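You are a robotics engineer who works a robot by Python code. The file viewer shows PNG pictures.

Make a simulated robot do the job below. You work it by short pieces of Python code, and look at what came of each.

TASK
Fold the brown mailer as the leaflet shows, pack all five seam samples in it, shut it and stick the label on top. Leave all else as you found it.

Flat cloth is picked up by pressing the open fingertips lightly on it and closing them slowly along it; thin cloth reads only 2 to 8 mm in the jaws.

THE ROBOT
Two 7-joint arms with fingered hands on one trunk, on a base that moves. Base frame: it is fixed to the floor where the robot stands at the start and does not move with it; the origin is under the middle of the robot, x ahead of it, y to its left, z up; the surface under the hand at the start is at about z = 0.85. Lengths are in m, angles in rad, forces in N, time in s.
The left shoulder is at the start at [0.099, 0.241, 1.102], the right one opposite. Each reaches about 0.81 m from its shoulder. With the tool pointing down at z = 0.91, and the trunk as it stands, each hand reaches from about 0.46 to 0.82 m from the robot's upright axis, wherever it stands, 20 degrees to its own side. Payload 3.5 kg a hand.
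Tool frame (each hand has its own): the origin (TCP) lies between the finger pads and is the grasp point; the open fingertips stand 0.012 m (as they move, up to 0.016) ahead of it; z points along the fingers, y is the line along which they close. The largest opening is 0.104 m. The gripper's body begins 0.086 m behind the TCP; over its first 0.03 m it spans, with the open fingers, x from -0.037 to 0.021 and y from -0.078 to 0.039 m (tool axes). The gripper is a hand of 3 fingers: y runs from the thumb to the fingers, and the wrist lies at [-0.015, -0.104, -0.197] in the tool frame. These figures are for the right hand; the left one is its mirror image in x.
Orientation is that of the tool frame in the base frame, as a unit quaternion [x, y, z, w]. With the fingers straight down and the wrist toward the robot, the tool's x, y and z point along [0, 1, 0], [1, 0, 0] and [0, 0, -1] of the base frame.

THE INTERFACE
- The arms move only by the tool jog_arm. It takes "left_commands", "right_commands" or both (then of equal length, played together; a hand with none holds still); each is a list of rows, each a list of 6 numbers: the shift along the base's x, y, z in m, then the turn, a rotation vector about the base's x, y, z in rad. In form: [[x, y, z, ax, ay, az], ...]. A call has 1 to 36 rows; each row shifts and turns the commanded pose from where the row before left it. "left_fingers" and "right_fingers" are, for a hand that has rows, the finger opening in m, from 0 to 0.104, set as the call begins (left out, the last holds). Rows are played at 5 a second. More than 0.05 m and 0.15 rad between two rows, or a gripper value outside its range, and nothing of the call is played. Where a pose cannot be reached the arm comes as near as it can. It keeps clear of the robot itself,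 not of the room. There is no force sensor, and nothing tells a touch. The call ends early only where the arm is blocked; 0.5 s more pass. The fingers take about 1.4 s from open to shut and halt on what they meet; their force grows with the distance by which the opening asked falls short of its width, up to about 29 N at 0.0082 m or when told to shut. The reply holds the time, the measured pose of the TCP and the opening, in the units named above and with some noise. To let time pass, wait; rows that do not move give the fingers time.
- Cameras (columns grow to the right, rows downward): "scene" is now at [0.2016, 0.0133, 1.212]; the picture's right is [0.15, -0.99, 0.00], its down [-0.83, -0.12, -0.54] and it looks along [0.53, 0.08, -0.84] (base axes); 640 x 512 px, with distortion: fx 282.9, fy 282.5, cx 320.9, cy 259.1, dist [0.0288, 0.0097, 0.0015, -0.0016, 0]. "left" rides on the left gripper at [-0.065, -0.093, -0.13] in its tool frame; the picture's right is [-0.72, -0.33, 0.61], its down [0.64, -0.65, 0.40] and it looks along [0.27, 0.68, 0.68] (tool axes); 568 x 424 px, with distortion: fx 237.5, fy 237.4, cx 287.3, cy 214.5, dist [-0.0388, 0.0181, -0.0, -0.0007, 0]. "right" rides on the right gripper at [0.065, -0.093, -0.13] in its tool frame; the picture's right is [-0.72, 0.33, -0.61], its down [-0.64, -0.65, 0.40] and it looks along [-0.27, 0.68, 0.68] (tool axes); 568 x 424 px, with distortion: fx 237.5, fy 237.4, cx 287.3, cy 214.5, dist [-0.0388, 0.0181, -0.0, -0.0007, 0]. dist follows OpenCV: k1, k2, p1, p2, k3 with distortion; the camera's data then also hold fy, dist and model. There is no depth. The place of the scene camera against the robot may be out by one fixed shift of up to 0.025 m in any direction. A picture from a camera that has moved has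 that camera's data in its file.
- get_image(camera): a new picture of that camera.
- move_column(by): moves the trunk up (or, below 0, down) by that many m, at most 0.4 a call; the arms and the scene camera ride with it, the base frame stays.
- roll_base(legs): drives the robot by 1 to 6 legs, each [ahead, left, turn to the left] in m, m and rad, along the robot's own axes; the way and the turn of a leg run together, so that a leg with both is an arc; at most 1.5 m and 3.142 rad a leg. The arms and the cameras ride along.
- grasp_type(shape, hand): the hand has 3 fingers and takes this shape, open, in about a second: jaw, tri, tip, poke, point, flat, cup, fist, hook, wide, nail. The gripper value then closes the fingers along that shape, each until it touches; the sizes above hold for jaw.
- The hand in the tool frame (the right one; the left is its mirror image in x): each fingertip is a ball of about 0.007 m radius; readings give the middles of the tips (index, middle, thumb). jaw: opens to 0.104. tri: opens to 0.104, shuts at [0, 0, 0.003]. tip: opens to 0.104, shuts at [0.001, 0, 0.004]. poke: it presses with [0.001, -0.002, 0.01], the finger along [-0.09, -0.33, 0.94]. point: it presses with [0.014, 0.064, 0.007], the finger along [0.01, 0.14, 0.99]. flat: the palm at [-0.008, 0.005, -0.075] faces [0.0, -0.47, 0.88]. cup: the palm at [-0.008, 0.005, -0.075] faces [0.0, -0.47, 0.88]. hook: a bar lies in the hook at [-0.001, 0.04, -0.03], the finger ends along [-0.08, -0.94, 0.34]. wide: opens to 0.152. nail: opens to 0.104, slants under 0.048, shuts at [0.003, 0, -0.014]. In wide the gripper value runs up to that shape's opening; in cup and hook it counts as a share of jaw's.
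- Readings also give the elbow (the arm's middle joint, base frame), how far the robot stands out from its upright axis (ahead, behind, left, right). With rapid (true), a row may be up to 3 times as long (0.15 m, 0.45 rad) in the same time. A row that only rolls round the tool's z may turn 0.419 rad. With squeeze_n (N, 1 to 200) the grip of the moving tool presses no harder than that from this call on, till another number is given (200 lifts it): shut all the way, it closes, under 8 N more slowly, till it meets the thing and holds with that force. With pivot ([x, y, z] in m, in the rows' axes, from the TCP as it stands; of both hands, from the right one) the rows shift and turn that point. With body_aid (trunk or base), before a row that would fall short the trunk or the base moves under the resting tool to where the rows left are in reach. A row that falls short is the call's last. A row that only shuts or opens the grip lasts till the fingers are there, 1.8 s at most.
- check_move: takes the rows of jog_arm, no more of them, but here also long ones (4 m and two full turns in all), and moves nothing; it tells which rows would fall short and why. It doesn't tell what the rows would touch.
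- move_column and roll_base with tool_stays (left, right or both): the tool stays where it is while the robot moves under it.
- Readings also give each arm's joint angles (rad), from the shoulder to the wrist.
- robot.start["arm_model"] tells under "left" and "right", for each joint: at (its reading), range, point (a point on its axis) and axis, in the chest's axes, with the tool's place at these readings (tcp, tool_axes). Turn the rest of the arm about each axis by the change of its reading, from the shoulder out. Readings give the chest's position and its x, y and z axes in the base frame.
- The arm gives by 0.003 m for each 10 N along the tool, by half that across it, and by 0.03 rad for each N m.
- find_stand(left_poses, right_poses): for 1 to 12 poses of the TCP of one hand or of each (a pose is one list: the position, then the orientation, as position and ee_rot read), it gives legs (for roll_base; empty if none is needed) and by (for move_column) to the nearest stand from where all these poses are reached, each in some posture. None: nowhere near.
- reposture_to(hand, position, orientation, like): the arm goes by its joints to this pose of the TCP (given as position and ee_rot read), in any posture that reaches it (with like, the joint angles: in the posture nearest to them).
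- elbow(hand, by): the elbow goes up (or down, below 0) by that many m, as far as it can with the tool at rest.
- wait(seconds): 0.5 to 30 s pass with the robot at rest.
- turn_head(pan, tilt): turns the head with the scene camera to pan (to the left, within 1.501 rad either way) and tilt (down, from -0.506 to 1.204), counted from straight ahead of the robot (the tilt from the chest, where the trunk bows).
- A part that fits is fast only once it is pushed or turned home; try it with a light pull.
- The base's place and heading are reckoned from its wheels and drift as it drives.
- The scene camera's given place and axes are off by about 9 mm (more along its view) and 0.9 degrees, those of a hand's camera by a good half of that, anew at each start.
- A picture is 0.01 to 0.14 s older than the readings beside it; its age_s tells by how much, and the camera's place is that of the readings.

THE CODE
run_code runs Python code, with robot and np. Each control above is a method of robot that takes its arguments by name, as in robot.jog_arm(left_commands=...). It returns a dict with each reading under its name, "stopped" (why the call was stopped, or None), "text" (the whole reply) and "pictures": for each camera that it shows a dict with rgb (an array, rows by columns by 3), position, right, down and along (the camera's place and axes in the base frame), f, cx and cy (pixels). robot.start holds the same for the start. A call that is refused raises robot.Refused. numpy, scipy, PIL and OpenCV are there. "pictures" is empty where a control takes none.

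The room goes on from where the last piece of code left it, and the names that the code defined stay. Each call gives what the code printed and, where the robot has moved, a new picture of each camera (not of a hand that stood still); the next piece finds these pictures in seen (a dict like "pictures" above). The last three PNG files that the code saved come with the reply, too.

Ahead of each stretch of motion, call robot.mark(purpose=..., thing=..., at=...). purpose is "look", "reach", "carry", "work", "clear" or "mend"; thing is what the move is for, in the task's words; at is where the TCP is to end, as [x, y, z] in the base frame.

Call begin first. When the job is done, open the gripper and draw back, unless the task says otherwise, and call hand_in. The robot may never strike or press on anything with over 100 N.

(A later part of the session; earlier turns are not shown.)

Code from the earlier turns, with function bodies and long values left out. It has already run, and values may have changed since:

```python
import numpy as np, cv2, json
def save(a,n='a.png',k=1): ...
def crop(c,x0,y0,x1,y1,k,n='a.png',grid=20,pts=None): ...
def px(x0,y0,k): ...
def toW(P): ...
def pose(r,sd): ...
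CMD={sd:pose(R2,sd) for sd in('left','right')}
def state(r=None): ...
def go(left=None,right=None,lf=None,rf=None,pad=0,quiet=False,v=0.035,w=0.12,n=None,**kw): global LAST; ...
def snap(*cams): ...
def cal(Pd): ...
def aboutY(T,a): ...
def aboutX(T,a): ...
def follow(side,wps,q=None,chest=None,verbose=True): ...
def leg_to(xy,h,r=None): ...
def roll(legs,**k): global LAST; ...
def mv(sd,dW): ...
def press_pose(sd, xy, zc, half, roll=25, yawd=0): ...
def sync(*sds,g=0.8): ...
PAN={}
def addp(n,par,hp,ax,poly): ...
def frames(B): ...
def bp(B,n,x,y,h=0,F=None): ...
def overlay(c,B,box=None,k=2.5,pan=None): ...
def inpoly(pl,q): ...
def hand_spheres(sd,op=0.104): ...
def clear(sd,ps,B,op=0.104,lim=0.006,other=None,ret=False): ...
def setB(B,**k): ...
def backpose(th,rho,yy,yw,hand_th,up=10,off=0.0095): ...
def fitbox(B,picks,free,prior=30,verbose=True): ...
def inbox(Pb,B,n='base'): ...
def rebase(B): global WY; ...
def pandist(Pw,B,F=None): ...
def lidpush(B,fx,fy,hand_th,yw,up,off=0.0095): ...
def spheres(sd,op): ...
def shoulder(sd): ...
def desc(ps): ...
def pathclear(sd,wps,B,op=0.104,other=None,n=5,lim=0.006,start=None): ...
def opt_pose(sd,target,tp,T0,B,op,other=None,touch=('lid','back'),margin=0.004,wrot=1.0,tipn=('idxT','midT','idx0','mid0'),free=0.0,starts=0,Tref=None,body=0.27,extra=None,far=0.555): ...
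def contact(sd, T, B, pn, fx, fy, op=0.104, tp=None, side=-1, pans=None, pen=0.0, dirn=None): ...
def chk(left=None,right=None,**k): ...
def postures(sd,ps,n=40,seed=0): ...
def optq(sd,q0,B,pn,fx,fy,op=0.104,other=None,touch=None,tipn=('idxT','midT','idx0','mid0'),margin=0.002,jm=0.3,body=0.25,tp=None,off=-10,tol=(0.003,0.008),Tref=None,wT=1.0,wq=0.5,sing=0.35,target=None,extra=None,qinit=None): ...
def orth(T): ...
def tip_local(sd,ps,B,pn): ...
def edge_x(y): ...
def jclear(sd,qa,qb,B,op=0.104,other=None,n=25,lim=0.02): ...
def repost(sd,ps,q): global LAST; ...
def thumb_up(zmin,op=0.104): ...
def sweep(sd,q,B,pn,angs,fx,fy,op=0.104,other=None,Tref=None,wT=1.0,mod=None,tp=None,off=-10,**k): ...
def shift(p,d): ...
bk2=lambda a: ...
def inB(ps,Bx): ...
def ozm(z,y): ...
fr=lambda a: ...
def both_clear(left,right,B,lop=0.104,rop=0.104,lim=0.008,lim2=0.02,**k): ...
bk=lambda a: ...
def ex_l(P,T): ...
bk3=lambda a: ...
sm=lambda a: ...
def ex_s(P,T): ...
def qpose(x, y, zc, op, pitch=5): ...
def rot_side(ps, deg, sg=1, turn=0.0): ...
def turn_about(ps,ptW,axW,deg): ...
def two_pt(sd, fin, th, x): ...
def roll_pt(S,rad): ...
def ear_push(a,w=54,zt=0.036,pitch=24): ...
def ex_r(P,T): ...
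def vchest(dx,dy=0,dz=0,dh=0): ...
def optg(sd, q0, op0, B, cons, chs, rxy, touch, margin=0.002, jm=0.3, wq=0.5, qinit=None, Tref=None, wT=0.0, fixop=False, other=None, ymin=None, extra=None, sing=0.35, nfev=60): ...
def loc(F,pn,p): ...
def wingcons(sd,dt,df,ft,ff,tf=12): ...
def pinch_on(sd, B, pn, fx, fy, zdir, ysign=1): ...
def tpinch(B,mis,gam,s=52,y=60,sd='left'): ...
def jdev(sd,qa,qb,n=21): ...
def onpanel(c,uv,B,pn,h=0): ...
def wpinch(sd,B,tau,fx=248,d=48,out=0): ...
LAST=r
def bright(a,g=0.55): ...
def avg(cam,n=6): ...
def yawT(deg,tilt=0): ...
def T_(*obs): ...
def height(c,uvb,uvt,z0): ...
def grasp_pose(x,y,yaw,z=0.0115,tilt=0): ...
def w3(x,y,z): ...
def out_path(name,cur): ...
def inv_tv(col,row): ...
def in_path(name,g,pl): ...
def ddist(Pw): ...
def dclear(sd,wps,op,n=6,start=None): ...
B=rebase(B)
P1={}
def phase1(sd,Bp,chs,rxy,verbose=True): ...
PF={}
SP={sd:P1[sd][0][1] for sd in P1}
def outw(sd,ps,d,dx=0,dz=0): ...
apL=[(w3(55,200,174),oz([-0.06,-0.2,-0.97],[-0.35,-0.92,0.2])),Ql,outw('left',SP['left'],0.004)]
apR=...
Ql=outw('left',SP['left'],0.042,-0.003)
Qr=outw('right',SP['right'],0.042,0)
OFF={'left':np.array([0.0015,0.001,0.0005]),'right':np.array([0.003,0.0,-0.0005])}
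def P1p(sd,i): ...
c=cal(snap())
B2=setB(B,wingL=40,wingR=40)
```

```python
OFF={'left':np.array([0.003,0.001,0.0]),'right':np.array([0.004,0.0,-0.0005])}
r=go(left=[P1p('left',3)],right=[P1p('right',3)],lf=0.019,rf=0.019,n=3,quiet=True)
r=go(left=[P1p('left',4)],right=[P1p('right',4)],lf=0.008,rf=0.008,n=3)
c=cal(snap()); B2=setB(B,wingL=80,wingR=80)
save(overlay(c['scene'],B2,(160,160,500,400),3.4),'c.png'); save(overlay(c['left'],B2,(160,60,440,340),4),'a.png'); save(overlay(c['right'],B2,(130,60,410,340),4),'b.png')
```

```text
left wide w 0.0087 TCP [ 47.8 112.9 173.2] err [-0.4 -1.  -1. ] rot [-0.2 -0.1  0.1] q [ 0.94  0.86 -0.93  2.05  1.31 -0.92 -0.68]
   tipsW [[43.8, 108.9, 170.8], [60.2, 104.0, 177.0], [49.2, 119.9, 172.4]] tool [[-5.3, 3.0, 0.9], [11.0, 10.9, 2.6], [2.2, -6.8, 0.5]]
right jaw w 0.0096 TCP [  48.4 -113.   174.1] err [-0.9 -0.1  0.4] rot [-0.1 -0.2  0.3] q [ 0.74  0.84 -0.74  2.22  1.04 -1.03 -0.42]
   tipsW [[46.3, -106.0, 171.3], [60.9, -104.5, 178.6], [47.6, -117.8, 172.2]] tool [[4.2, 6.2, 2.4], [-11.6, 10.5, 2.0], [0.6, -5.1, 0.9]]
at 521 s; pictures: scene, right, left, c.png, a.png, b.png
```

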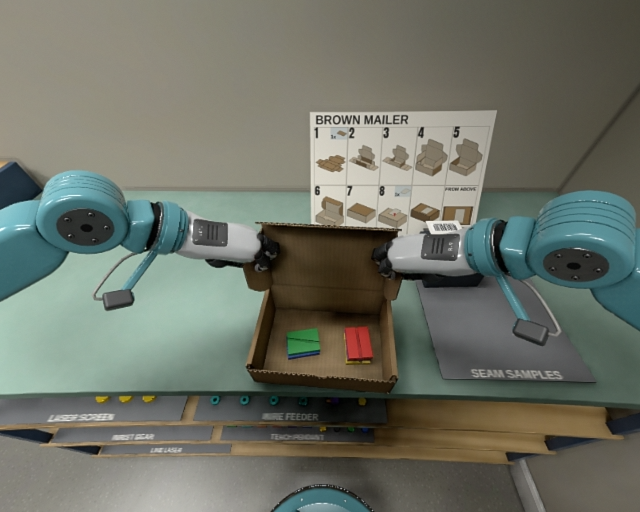

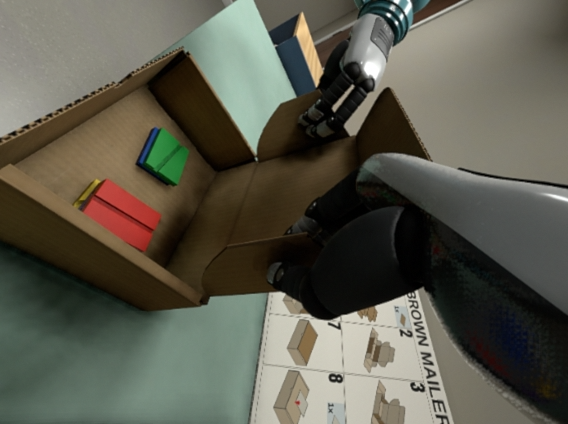

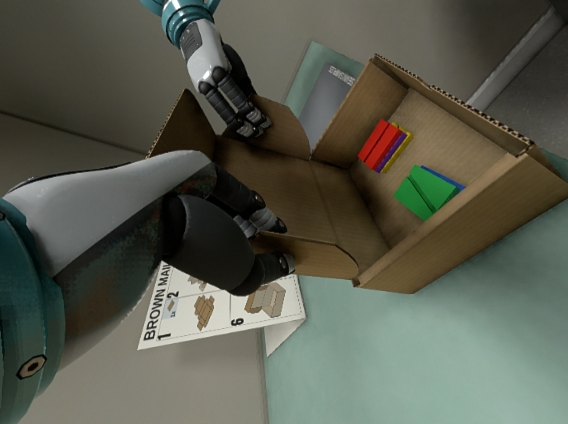

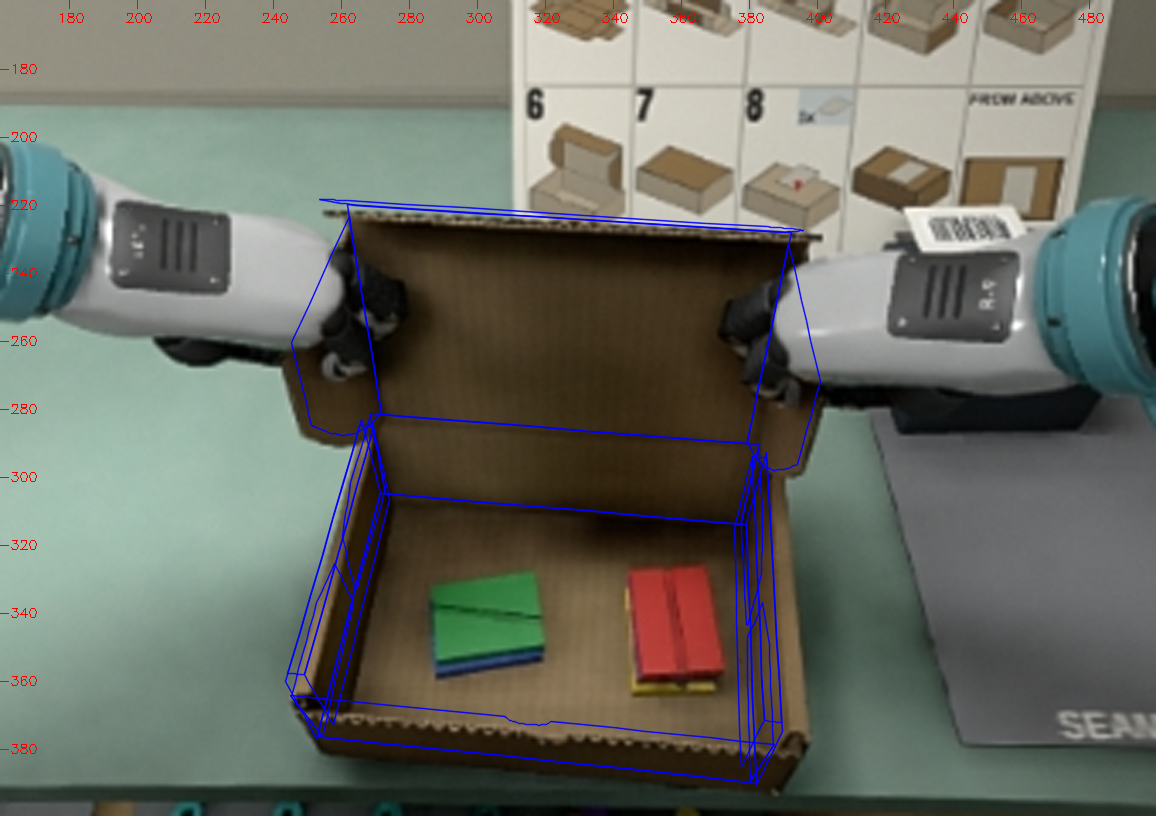

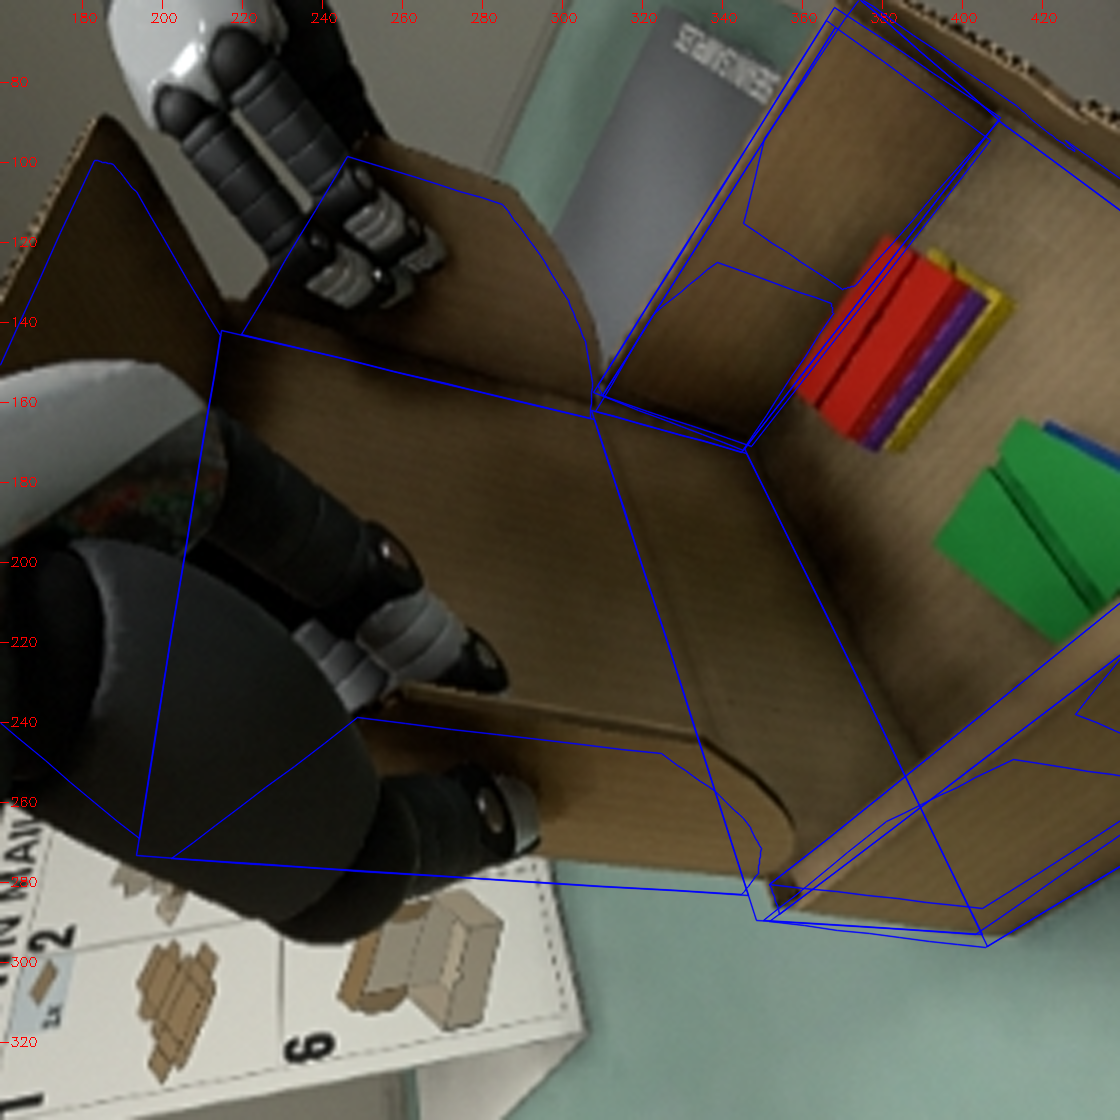

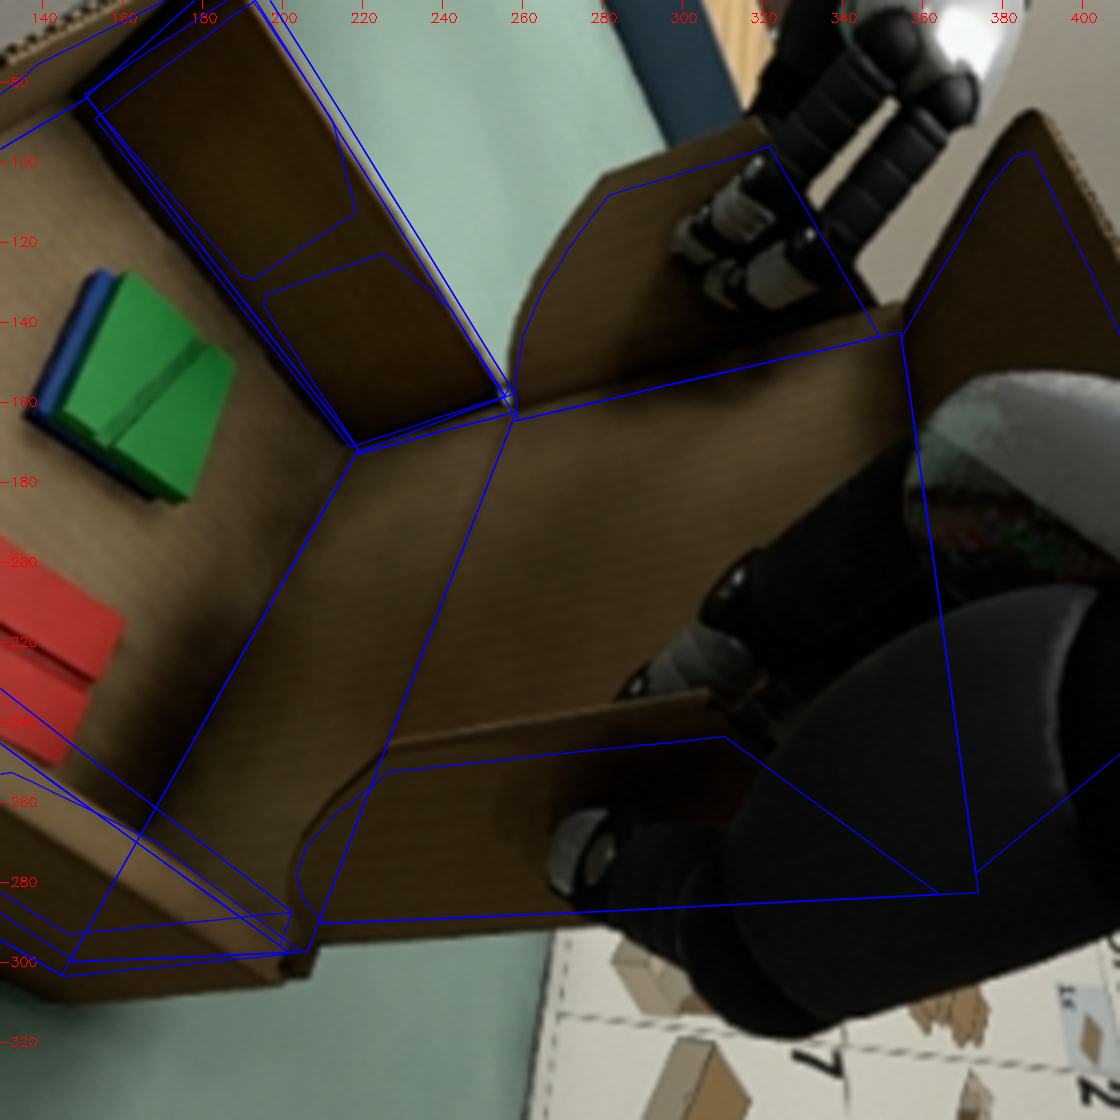

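```python
L=px(160,60,4); R_=px(130,60,4); S=px(160,160,3.4); cl,cr,cs=c['left'],c['right'],c['scene']
picks=[(cl,'wingR',216,-175.5,L(514,187)),(cl,'wingR',271,-175.5,L(362,133)),(cl,'tuck',373,-85,L(100,120)),(cl,'lid',301,-107.5,L(226,303)),(cl,'wingL',216,175.5,L(702,737)),(cl,'wingL',271,175.5,L(401,686)),(cl,'base',74.5,-109,L(753,447)),
(cr,'wingL',271,175.5,R_(757,120)),(cr,'wingL',216,175.5,R_(603,177)),(cr,'tuck',373,85,R_(1034,113)),(cr,'lid',301,107.5,R_(903,303)),(cr,'wingR',216,-175.5,R_(385,746)),(cr,'wingR',271,-175.5,R_(709,691)),(cr,'base',74.5,109,R_(355,449)),
(cs,'wingL',271,175.5,S(281,362)),(cs,'wingL',216,175.5,S(301,436)),(cs,'wingR',216,-175.5,S(802,474)),(cs,'front',-153,114,S(296,713)),(cs,'front',-153,-114,S(800,757)),(cs,'front',-143,0,S(545,740)),(cs,'base',-77.5,-115,S(779,795)),(cs,'base',-77.5,115,S(322,754))]
B=fitbox(setB(B,wingL=80,wingR=80),picks,['x','y','yaw','front','back','lid','tuck','wingL','wingR'],prior=10)
F=frames(B)
for sd in('left','right'):
    P,T=pose(LAST,sd); print(sd,[loc(F,'wing'+sd[0].upper(),toW(P+T@np.array(t))).round(1).tolist() for t in LAST[sd+'_fingertips']],clear(sd,(P,T),B,0.004,0.012))
```

```text
{'x': -4.0, 'y': -6.0, 'yaw': 1.0, 'front': 83.4, 'back': 85.8, 'lid': -1.2, 'tuck': 52.3, 'wingL': 73.5, 'wingR': 85.1} res [[0.1, 0.4], [-0.7, 0.5], [0.1, 1.1], [0.3, 0.5], [-1.3, 0.2], [-3.2, 2.0], [-0.5, -0.2], [-0.4, -0.8], [-2.2, -1.3], [-0.7, 0.7], [-2.2, 1.4], [-6.3, 0.2], [-3.3, 2.3], [-4.2, 1.1], [0.2, -0.5], [0.7, 1.2], [-1.3, 1.0], [0.8, 0.5], [-1.8, -0.1], [-0.6, -0.2], [-3.3, -1.0], [2.3, -0.3]]
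left [[241.4, 146.9, 3.7], [249.1, 130.5, 4.3], [243.6, 144.8, -8.3]] [('tuck', 'palm0', -0.3), ('wingL', 'midT', -4.5)]
right [[241.8, -147.0, 8.7], [250.5, -133.1, 8.7], [242.8, -146.9, -3.2]] [('tuck', 'palm0', -1.7), ('wingR', 'thT', -2.5)]
at 521 s; pictures: none, as the robot has not moved
```

```python
B=rebase(B)
def wp2(sd,al,th,tau=37,back=None,out=12,Bx=None):
    Bx=Bx or B; bk=back or Bx['back']; B2=setB(Bx,wingL=th,wingR=th,back=bk,lid=180-al-bk); return wpinch(sd,B2,tau,243,41,out),B2
for al,bk,tau in((95,86,38),(80,87,38),(65,88,38),(52,88,37),(45,88,36),(40,88,35)):
    ps,B2=wp2('right',al,97,tau,bk); print(al,desc(ps),clear('right',ps,B2,0.002,0.015))
ph={sd:[wp2(sd,al,97,tau,bk)[0] for al,bk,tau in((95,86,38),(80,87,38),(65,88,38),(52,88,37),(42,88,35))] for sd in('left','right')}
for sd in ph: print(desc(CMD[sd]),desc(ph[sd][0])); follow(sd,ph[sd])
chk(left=ph['left'],right=ph['right'],v=0.008,w=0.07)
```

```text
95 ('P', [47.0, -101.0, 173.0], 'z', [0.55, 0.13, -0.82], 'y', [0.01, 0.99, 0.16]) [('tuck', 'palm0', 14.2), ('wingR', 'thT', -1.9)]
80 ('P', [22.0, -101.0, 161.0], 'z', [0.75, 0.13, -0.65], 'y', [-0.04, 0.99, 0.16]) [('tuck', 'palm0', 14.2), ('wingR', 'thT', -1.9)]
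65 ('P', [1.0, -101.0, 143.0], 'z', [0.89, 0.13, -0.44], 'y', [-0.08, 0.99, 0.15]) [('tuck', 'palm0', 14.2), ('wingR', 'thT', -1.9)]
52 ('P', [-11.0, -101.0, 124.0], 'z', [0.96, 0.13, -0.24], 'y', [-0.11, 0.99, 0.13]) [('tuck', 'palm0', 12.8), ('wingR', 'thT', -1.9)]
45 ('P', [-16.0, -101.0, 113.0], 'z', [0.98, 0.14, -0.14], 'y', [-0.12, 0.99, 0.12]) [('tuck', 'palm0', 11.3), ('wingR', 'thT', -1.9)]
40 ('P', [-18.0, -101.0, 105.0], 'z', [0.99, 0.14, -0.07], 'y', [-0.13, 0.99, 0.11]) [('tuck', 'palm0', 9.9), ('wingR', 'thT', -1.9), ('sideR', 'th1', 14.2), ('stripR', 'th1', 12.4)]
('P', [54.0, 119.0, 174.0], 'z', [0.41, -0.11, -0.9], 'y', [0.1, -0.98, 0.17]) ('P', [47.0, 101.0, 173.0], 'z', [0.55, -0.13, -0.82], 'y', [0.01, -0.99, 0.16])
[ 0.88  0.87 -0.95  2.14  1.16 -0.82 -0.73] 0.0001 elbow [-0.22  0.45  0.27] wrist [-0.05  0.23  0.33]
[ 0.63  0.95 -0.92  2.31  0.74 -0.62 -0.67] 0.0 elbow [-0.27  0.46  0.25] wrist [-0.11  0.23  0.28]
[ 0.28  0.93 -0.81  2.34  0.29 -0.39 -0.69] 0.0 elbow [-0.33  0.45  0.22] wrist [-0.16  0.23  0.23]
[ 0.    0.84 -0.69  2.25  0.02 -0.14 -0.79] 0.0 elbow [-0.38  0.43  0.2 ] wrist [-0.19  0.23  0.17]
[-0.12  0.74 -0.62  2.14 -0.1   0.07 -0.89] 0.0001 elbow [-0.41  0.41  0.18] wrist [-0.2   0.23  0.13]
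('P', [51.0, -108.0, 174.0], 'z', [0.41, 0.1, -0.9], 'y', [0.14, 0.98, 0.17]) ('P', [47.0, -101.0, 173.0], 'z', [0.55, 0.13, -0.82], 'y', [0.01, 0.99, 0.16])
[ 0.68  0.87 -0.77  2.28  0.94 -0.93 -0.54] 0.0001 elbow [-0.18 -0.47  0.25] wrist [-0.05 -0.23  0.33]
[ 0.41  0.91 -0.75  2.43  0.49 -0.76 -0.51] 0.0 elbow [-0.23 -0.48  0.23] wrist [-0.11 -0.23  0.28]
[ 0.07  0.86 -0.69  2.44  0.02 -0.53 -0.55] 0.0 elbow [-0.3  -0.47  0.2 ] wrist [-0.16 -0.23  0.23]
[-0.19  0.73 -0.59  2.33 -0.3  -0.24 -0.62] 0.0 elbow [-0.36 -0.45  0.18] wrist [-0.19 -0.23  0.17]
[-0.33  0.59 -0.49  2.21 -0.45  0.01 -0.7 ] 0.0002 elbow [-0.4  -0.42  0.17] wrist [-0.2  -0.23  0.13]
every row is in reach
at 521 s; pictures: scene
```

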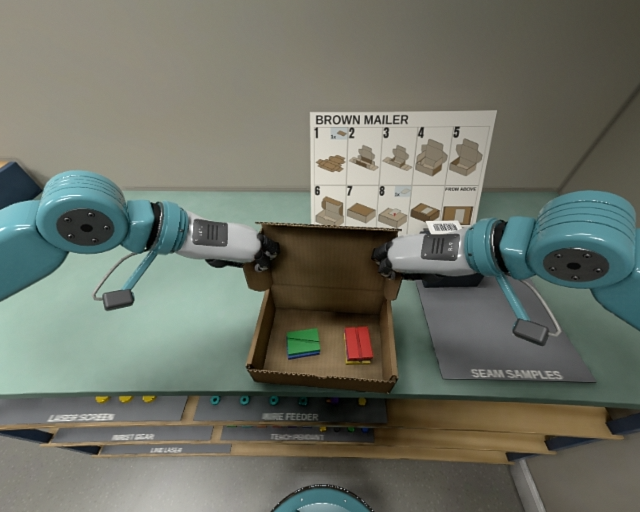

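```python
robot.mark(purpose='work',thing='lid of the mailer (wings inside)',at=ph['right'][-1][0].tolist())
r=go(left=ph['left'][:1],right=ph['right'][:1],lf=0.0,rf=0.0,n=3,squeeze_n=20,quiet=True)
r=go(left=ph['left'][1:2],right=ph['right'][1:2],v=0.008,w=0.07)
c=cal(snap()); B2=wp2('left',80,97,38,87)[1]
save(overlay(c['scene'],B2,(200,180,460,410),4.4),'c.png'); save(overlay(c['left'],B2,(160,40,440,320),4),'a.png'); save(overlay(c['right'],B2,(130,40,410,320),4),'b.png')
```

```text
left wide w 0.0042 TCP [ 21.4  99.7 161.7] err [-0.6 -1.5  0.7] rot [-0.   0.2  0.4] q [ 0.62  0.94 -0.92  2.31  0.73 -0.63 -0.66]
   tipsW [[19.4, 96.2, 157.2], [29.0, 93.7, 169.2], [24.2, 107.9, 160.5]] tool [[-5.0, 2.8, 1.9], [10.0, 6.9, 1.6], [1.8, -8.4, 1.8]]
right jaw w 0.0071 TCP [  21.2 -104.9  162.2] err [-0.8 -3.8  1.2] rot [-0.1 -0.4 -0. ] q [ 0.4   0.92 -0.74  2.43  0.49 -0.76 -0.51]
   tipsW [[17.8, -97.2, 156.6], [28.0, -99.3, 170.3], [20.0, -111.2, 159.2]] tool [[7.1, 6.9, 2.1], [-10.0, 6.6, 0.7], [2.4, -6.6, 0.3]]
at 524 s; pictures: scene, right, left, c.png, a.png, b.png
```

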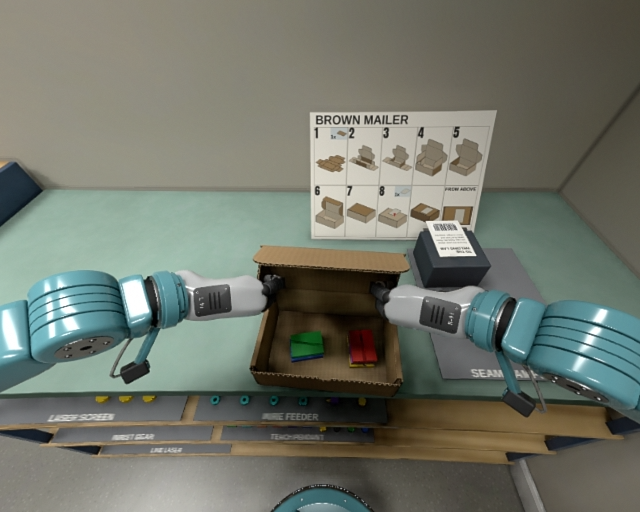

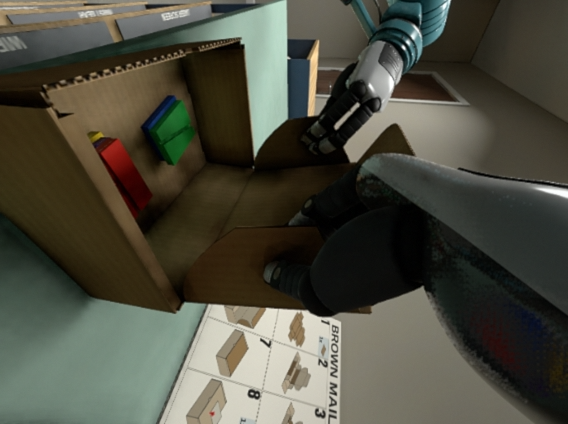

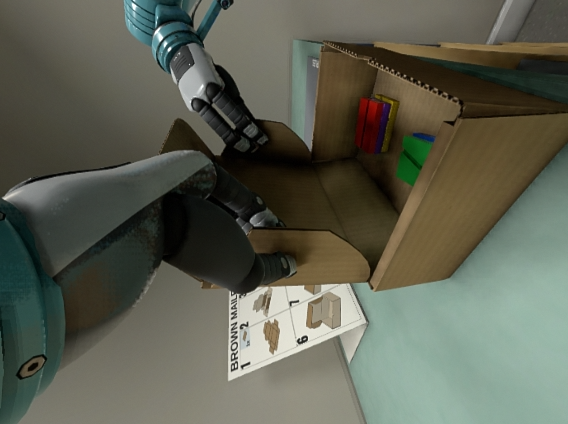

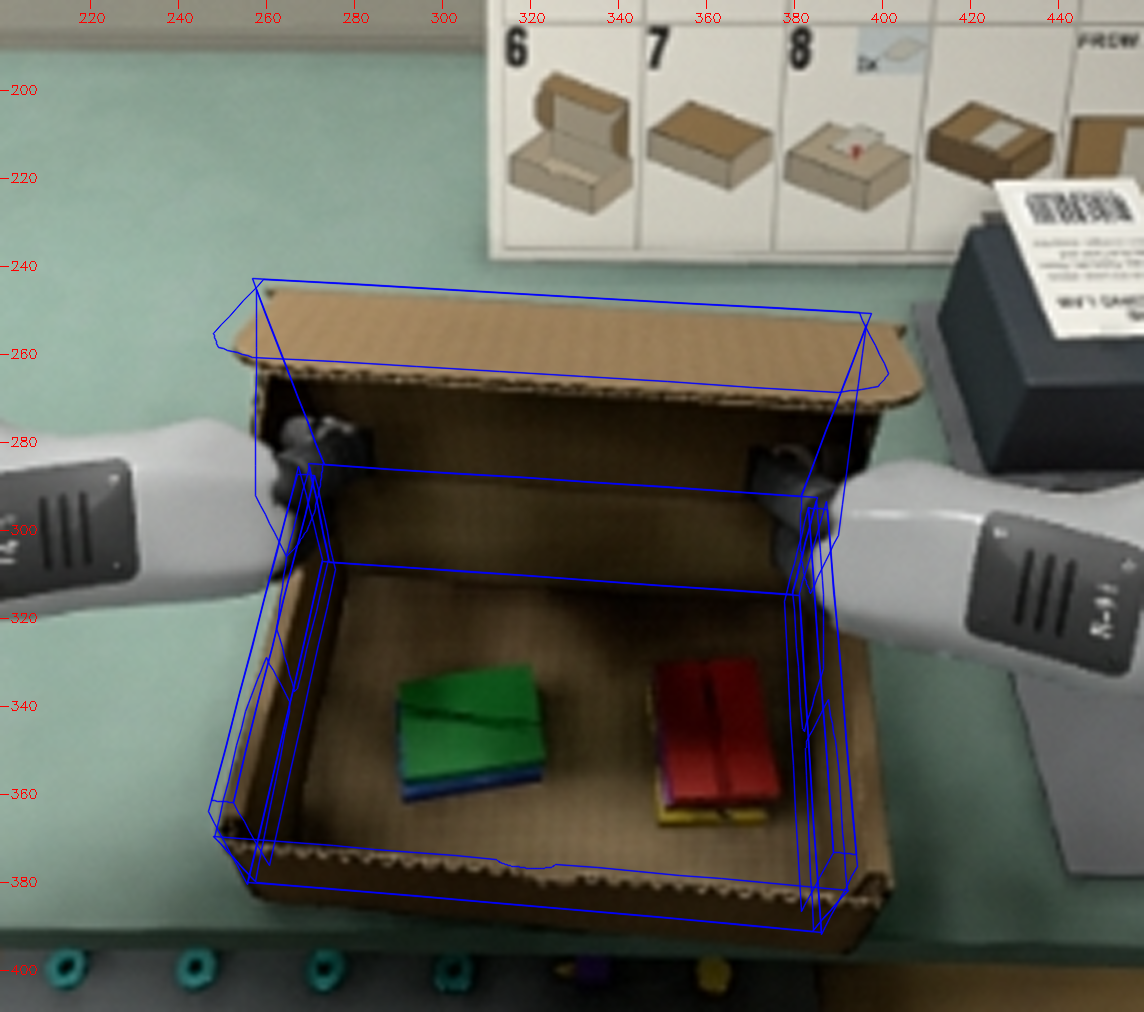

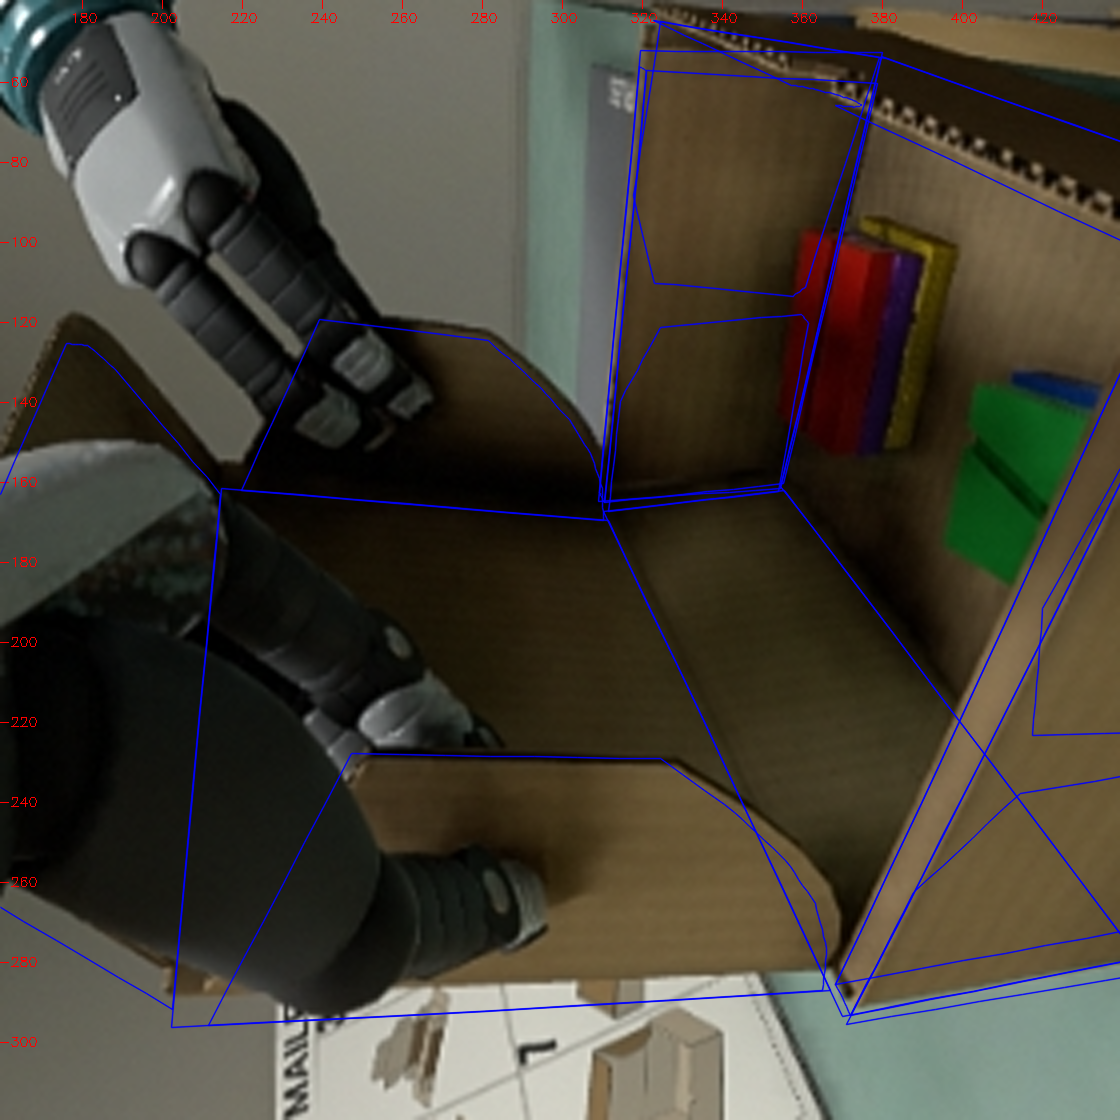

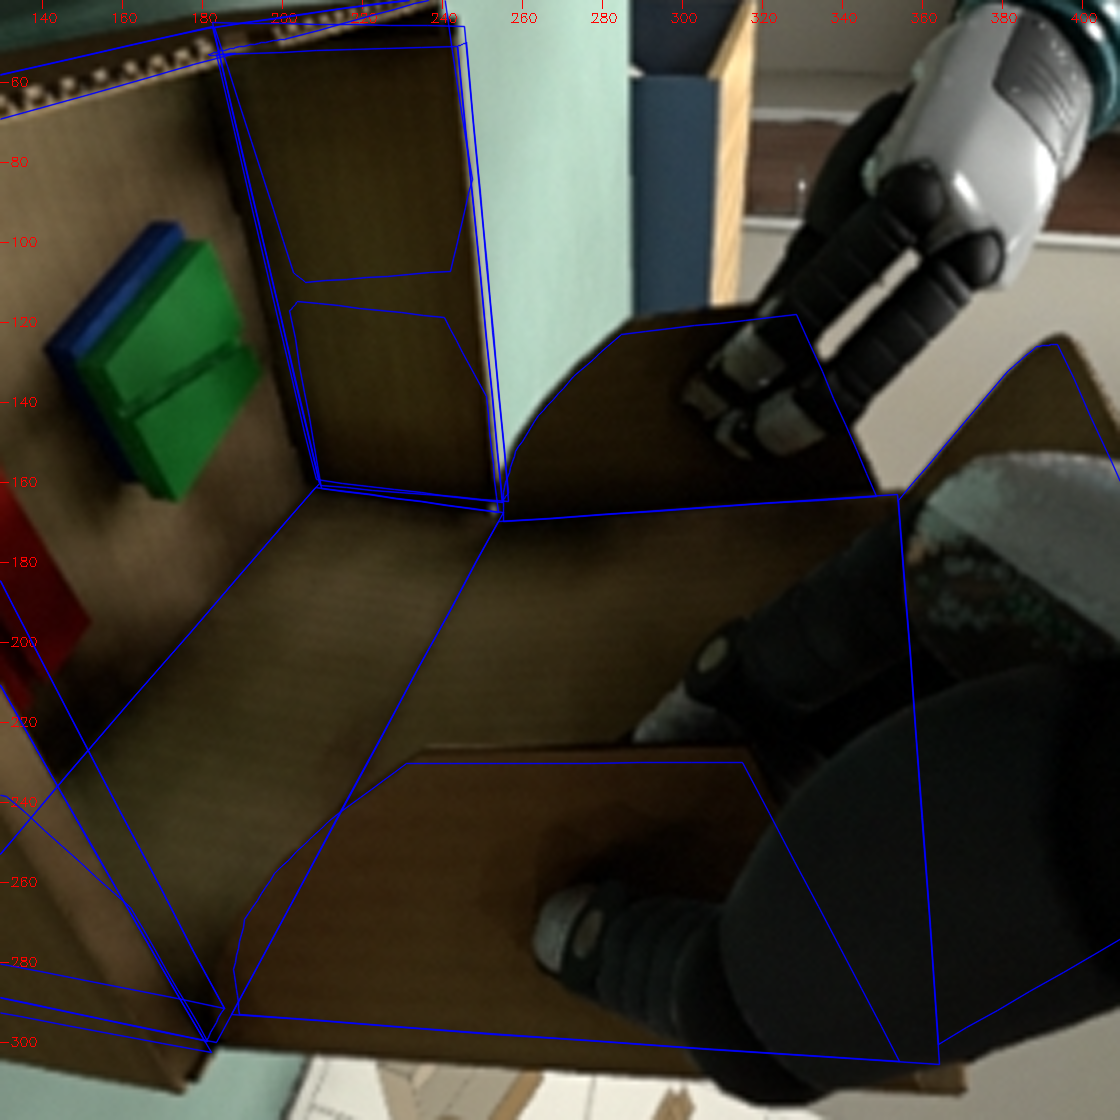

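```python
import inspect
print(B)
print(PAN)
c=cal(snap())
print(c.keys())
```

```text
{'front': np.float64(83.40349338255795), 'back': np.float64(85.82402867744374), 'lid': np.float64(-1.1848606602892195), 'tuck': np.float64(52.30857683254554), 'earFL': 90, 'earBL': 90, 'wingL': np.float64(73.51920070306672), 'sideL': 90, 'stripL': 90, 'innerL': 90, 'earFR': 90, 'earBR': 90, 'wingR': np.float64(85.09284807622575), 'sideR': 90, 'stripR': 90, 'innerR': 90, 'x': 0.0, 'y': 0.0, 'z': 0, 'yaw': 0.0, 'pitch': 0, 'roll': 0}
{'base': {'par': None, 'hp': array([0., 0., 0.]), 'ax': array([0., 0., 0.]), 'poly': array([[-0.076 , -0.1165],
       [ 0.076 , -0.1165],
       [ 0.076 ,  0.1165],
       [-0.076 ,  0.1165]])}, 'front': {'par': 'base', 'hp': array([-0.076,  0.   ,  0.   ]), 'ax': array([0., 1., 0.]), 'poly': array([[-0.076 , -0.113 ],
       [-0.153 , -0.113 ],
       [-0.153 , -0.0107],
       [-0.148 , -0.0093],
       [-0.1443, -0.0053],
       [-0.143 ,  0.    ],
       [-0.1443,  0.0053],
       [-0.148 ,  0.0093],
       [-0.153 ,  0.0107],
       [-0.153 ,  0.113 ],
       [-0.076 ,  0.113 ]])}, 'back': {'par': 'base', 'hp': array([0.076, 0.   , 0.   ]), 'ax': array([ 0., -1.,  0.]), 'poly': array([[ 0.076, -0.113],
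       [ 0.153, -0.113],
       [ 0.153,  0.113],
       [ 0.076,  0.113]])}, 'lid': {'par': 'back', 'hp': array([0.153, 0.   , 0.   ]), 'ax': array([ 0., -1.,  0.]), 'poly': array([[ 0.153, -0.106],
       [ 0.301, -0.106],
       [ 0.301,  0.106],
       [ 0.153,  0.106]])}, 'tuck': {'par': 'lid', 'hp': array([0.301, 0.   , 0.   ]), 'ax': array([ 0., -1.,  0.]), 'poly': array([[ 0.301, -0.102],
       [ 0.355, -0.102],
       [ 0.366, -0.097],
       [ 0.372, -0.085],
       [ 0.372,  0.085],
       [ 0.366,  0.097],
       [ 0.355,  0.102],
       [ 0.301,  0.102]])}, 'earFL': {'par': 'front', 'hp': array([0.   , 0.113, 0.   ]), 'ax': array([1., 0., 0.]), 'poly': array([[-0.0785,  0.113 ],
       [-0.0785,  0.183 ],
       [-0.082 ,  0.1865],
       [-0.135 ,  0.1865],
       [-0.1485,  0.16  ],
       [-0.151 ,  0.113 ]])}, 'earBL': {'par': 'back', 'hp': array([0.   , 0.113, 0.   ]), 'ax': array([1., 0., 0.]), 'poly': array([[0.0785, 0.113 ],
       [0.0785, 0.183 ],
       [0.082 , 0.1865],
       [0.135 , 0.1865],
       [0.1485, 0.16  ],
       [0.151 , 0.113 ]])}, 'wingL': {'par': 'lid', 'hp': array([0.   , 0.106, 0.   ]), 'ax': array([1., 0., 0.]), 'poly': array([[0.155 , 0.106 ],
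       [0.16  , 0.121 ],
       [0.169 , 0.136 ],
       [0.181 , 0.149 ],
       [0.197 , 0.162 ],
       [0.216 , 0.1747],
       [0.271 , 0.1747],
       [0.294 , 0.106 ]])}, 'sideL': {'par': 'base', 'hp': array([0.    , 0.1165, 0.    ]), 'ax': array([1., 0., 0.]), 'poly': array([[-0.077 ,  0.1165],
       [-0.077 ,  0.195 ],
       [ 0.077 ,  0.195 ],
       [ 0.077 ,  0.1165]])}, 'stripL': {'par': 'sideL', 'hp': array([0.   , 0.195, 0.   ]), 'ax': array([1., 0., 0.]), 'poly': array([[-0.073,  0.195],
       [-0.073,  0.203],
       [ 0.073,  0.203],
       [ 0.073,  0.195]])}, 'innerL': {'par': 'stripL', 'hp': array([0.   , 0.203, 0.   ]), 'ax': array([1., 0., 0.]), 'poly': array([[-0.073,  0.203],
       [-0.07 ,  0.278],
       [ 0.07 ,  0.278],
       [ 0.073,  0.203]])}, 'earFR': {'par': 'front', 'hp': array([ 0.   , -0.113,  0.   ]), 'ax': array([-1.,  0.,  0.]), 'poly': array([[-0.0785, -0.113 ],
       [-0.0785, -0.183 ],
       [-0.082 , -0.1865],
       [-0.135 , -0.1865],
       [-0.1485, -0.16  ],
       [-0.151 , -0.113 ]])}, 'earBR': {'par': 'back', 'hp': array([ 0.   , -0.113,  0.   ]), 'ax': array([-1.,  0.,  0.]), 'poly': array([[ 0.0785, -0.113 ],
       [ 0.0785, -0.183 ],
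       [ 0.082 , -0.1865],
       [ 0.135 , -0.1865],
       [ 0.1485, -0.16  ],
       [ 0.151 , -0.113 ]])}, 'wingR': {'par': 'lid', 'hp': array([ 0.   , -0.106,  0.   ]), 'ax': array([-1.,  0.,  0.]), 'poly': array([[ 0.155 , -0.106 ],
       [ 0.16  , -0.121 ],
       [ 0.169 , -0.136 ],
       [ 0.181 , -0.149 ],
       [ 0.197 , -0.162 ],
       [ 0.216 , -0.1747],
       [ 0.271 , -0.1747],
       [ 0.294 , -0.106 ]])}, 'sideR': {'par': 'base', 'hp': array([ 0.    , -0.1165,  0.    ]), 'ax': array([-1.,  0.,  0.]), 'poly': array([[-0.077 , -0.1165],
       [-0.077 , -0.195 ],
       [ 0.077 , -0.195 ],
       [ 0.077 , -0.1165]])}, 'stripR': {'par': 'sideR', 'hp': array([ 0.   , -0.195,  0.   ]), 'ax': array([-1.,  0.,  0.]), 'poly': array([[-0.073, -0.195],
       [-0.073, -0.203],
       [ 0.073, -0.203],
       [ 0.073, -0.195]])}, 'innerR': {'par': 'stripR', 'hp': array([ 0.   , -0.203,  0.   ]), 'ax': array([-1.,  0.,  0.]), 'poly': array([[-0.073, -0.203],
       [-0.07 , -0.278],
       [ 0.07 , -0.278],
       [ 0.073, -0.203]])}}
dict_keys(['scene', 'left', 'right'])
at 524 s; pictures: none, as the robot has not moved
```

```python
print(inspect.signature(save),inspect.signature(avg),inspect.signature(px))
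cS=avg('scene',4); cL=avg('left',4); cR=avg('right',4)
print(type(cS), cS.keys())
save(cS['rgb'],'s',2); save(cL['rgb'],'l',2); save(cR['rgb'],'r',2)
print(state())
```

```text
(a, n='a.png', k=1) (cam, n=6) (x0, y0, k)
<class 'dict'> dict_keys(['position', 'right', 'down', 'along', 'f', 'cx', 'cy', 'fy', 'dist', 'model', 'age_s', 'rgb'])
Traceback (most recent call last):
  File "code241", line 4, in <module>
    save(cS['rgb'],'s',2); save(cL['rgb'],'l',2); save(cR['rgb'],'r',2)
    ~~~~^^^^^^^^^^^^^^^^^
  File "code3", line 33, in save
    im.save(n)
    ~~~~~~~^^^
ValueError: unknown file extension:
at 524 s; pictures: none, as the robot has not moved
```

```python
save(overlay(cS,B,(100,60,560,460),2.5),'s.png'); save(cL['rgb'],'l.png',2); save(cR['rgb'],'r.png',2)
print(state())
```

```text
left wide w 0.0042 TCP [ 21.4  99.7 161.7] err [-0.6 -1.5  0.7] rot [-0.   0.2  0.4] q [ 0.62  0.94 -0.92  2.31  0.73 -0.63 -0.66]
   tipsW [[19.4, 96.2, 157.2], [29.0, 93.7, 169.2], [24.2, 107.9, 160.5]] tool [[-5.0, 2.8, 1.9], [10.0, 6.9, 1.6], [1.8, -8.4, 1.8]]
right jaw w 0.0071 TCP [  21.2 -104.9  162.2] err [-0.8 -3.8  1.2] rot [-0.1 -0.4 -0. ] q [ 0.4   0.92 -0.74  2.43  0.49 -0.76 -0.51]
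   tipsW [[17.8, -97.2, 156.6], [28.0, -99.3, 170.3], [20.0, -111.2, 159.2]] tool [[7.1, 6.9, 2.1], [-10.0, 6.6, 0.7], [2.4, -6.6, 0.3]]
None
at 524 s; pictures: s.png, l.png, r.png
```

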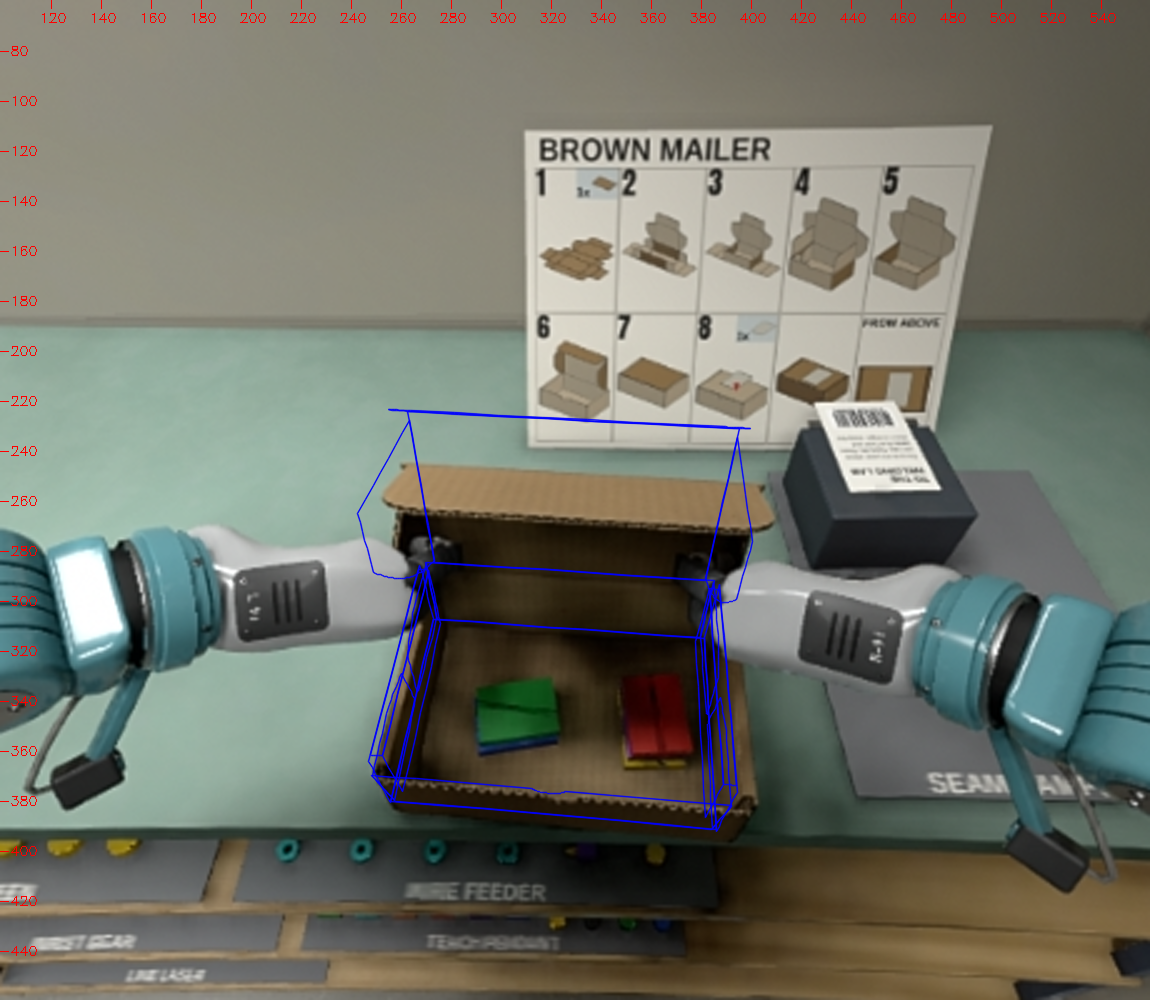

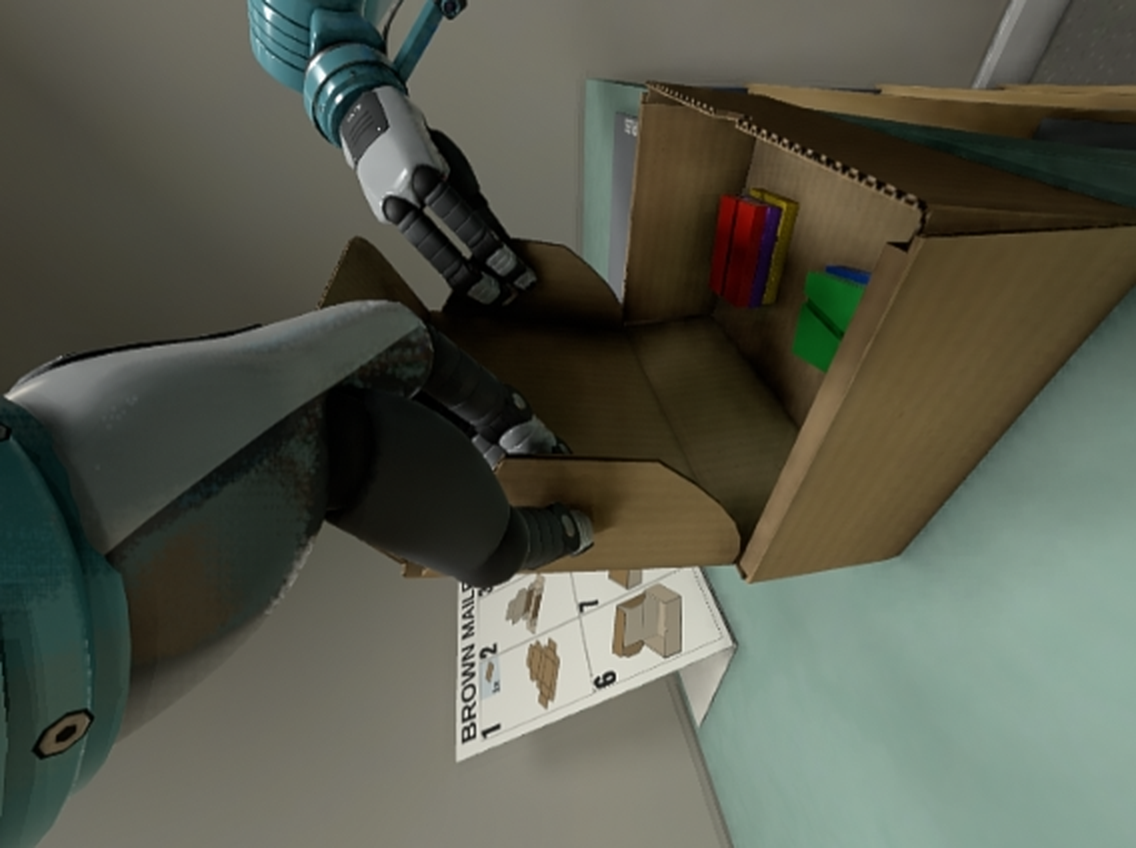

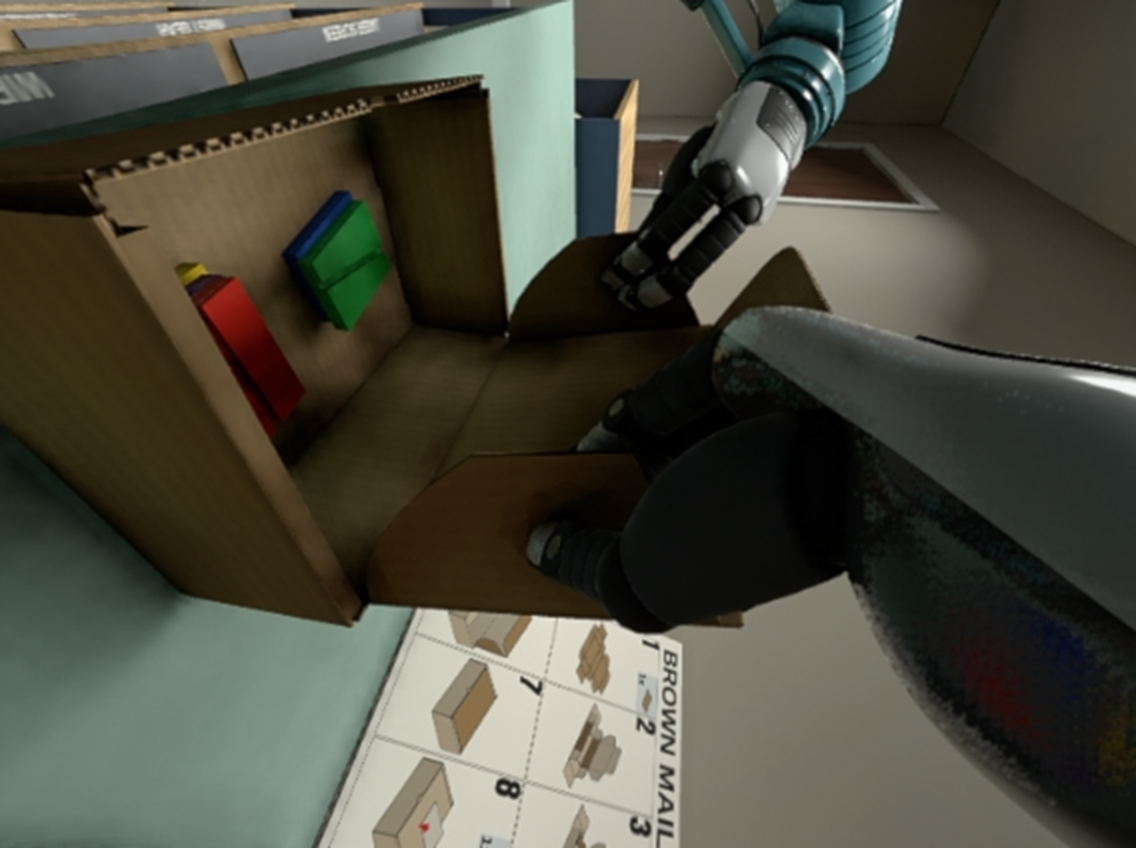

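```python
B1=setB(B,lid=180-80-B['back'],wingL=92,wingR=100)
def br(c,g=0.6):
    o=dict(c); o['rgb']=(255*(c['rgb']/255.)**g).astype(np.uint8); return o
save(overlay(br(cS),B1,(230,220,430,420),5),'s.png'); save(overlay(br(cL),B1,(130,20,568,330),2.8),'l.png'); save(overlay(br(cR),B1,(0,20,438,330),2.8),'r.png')
```

```text
at 524 s; pictures: s.png, l.png, r.png
```

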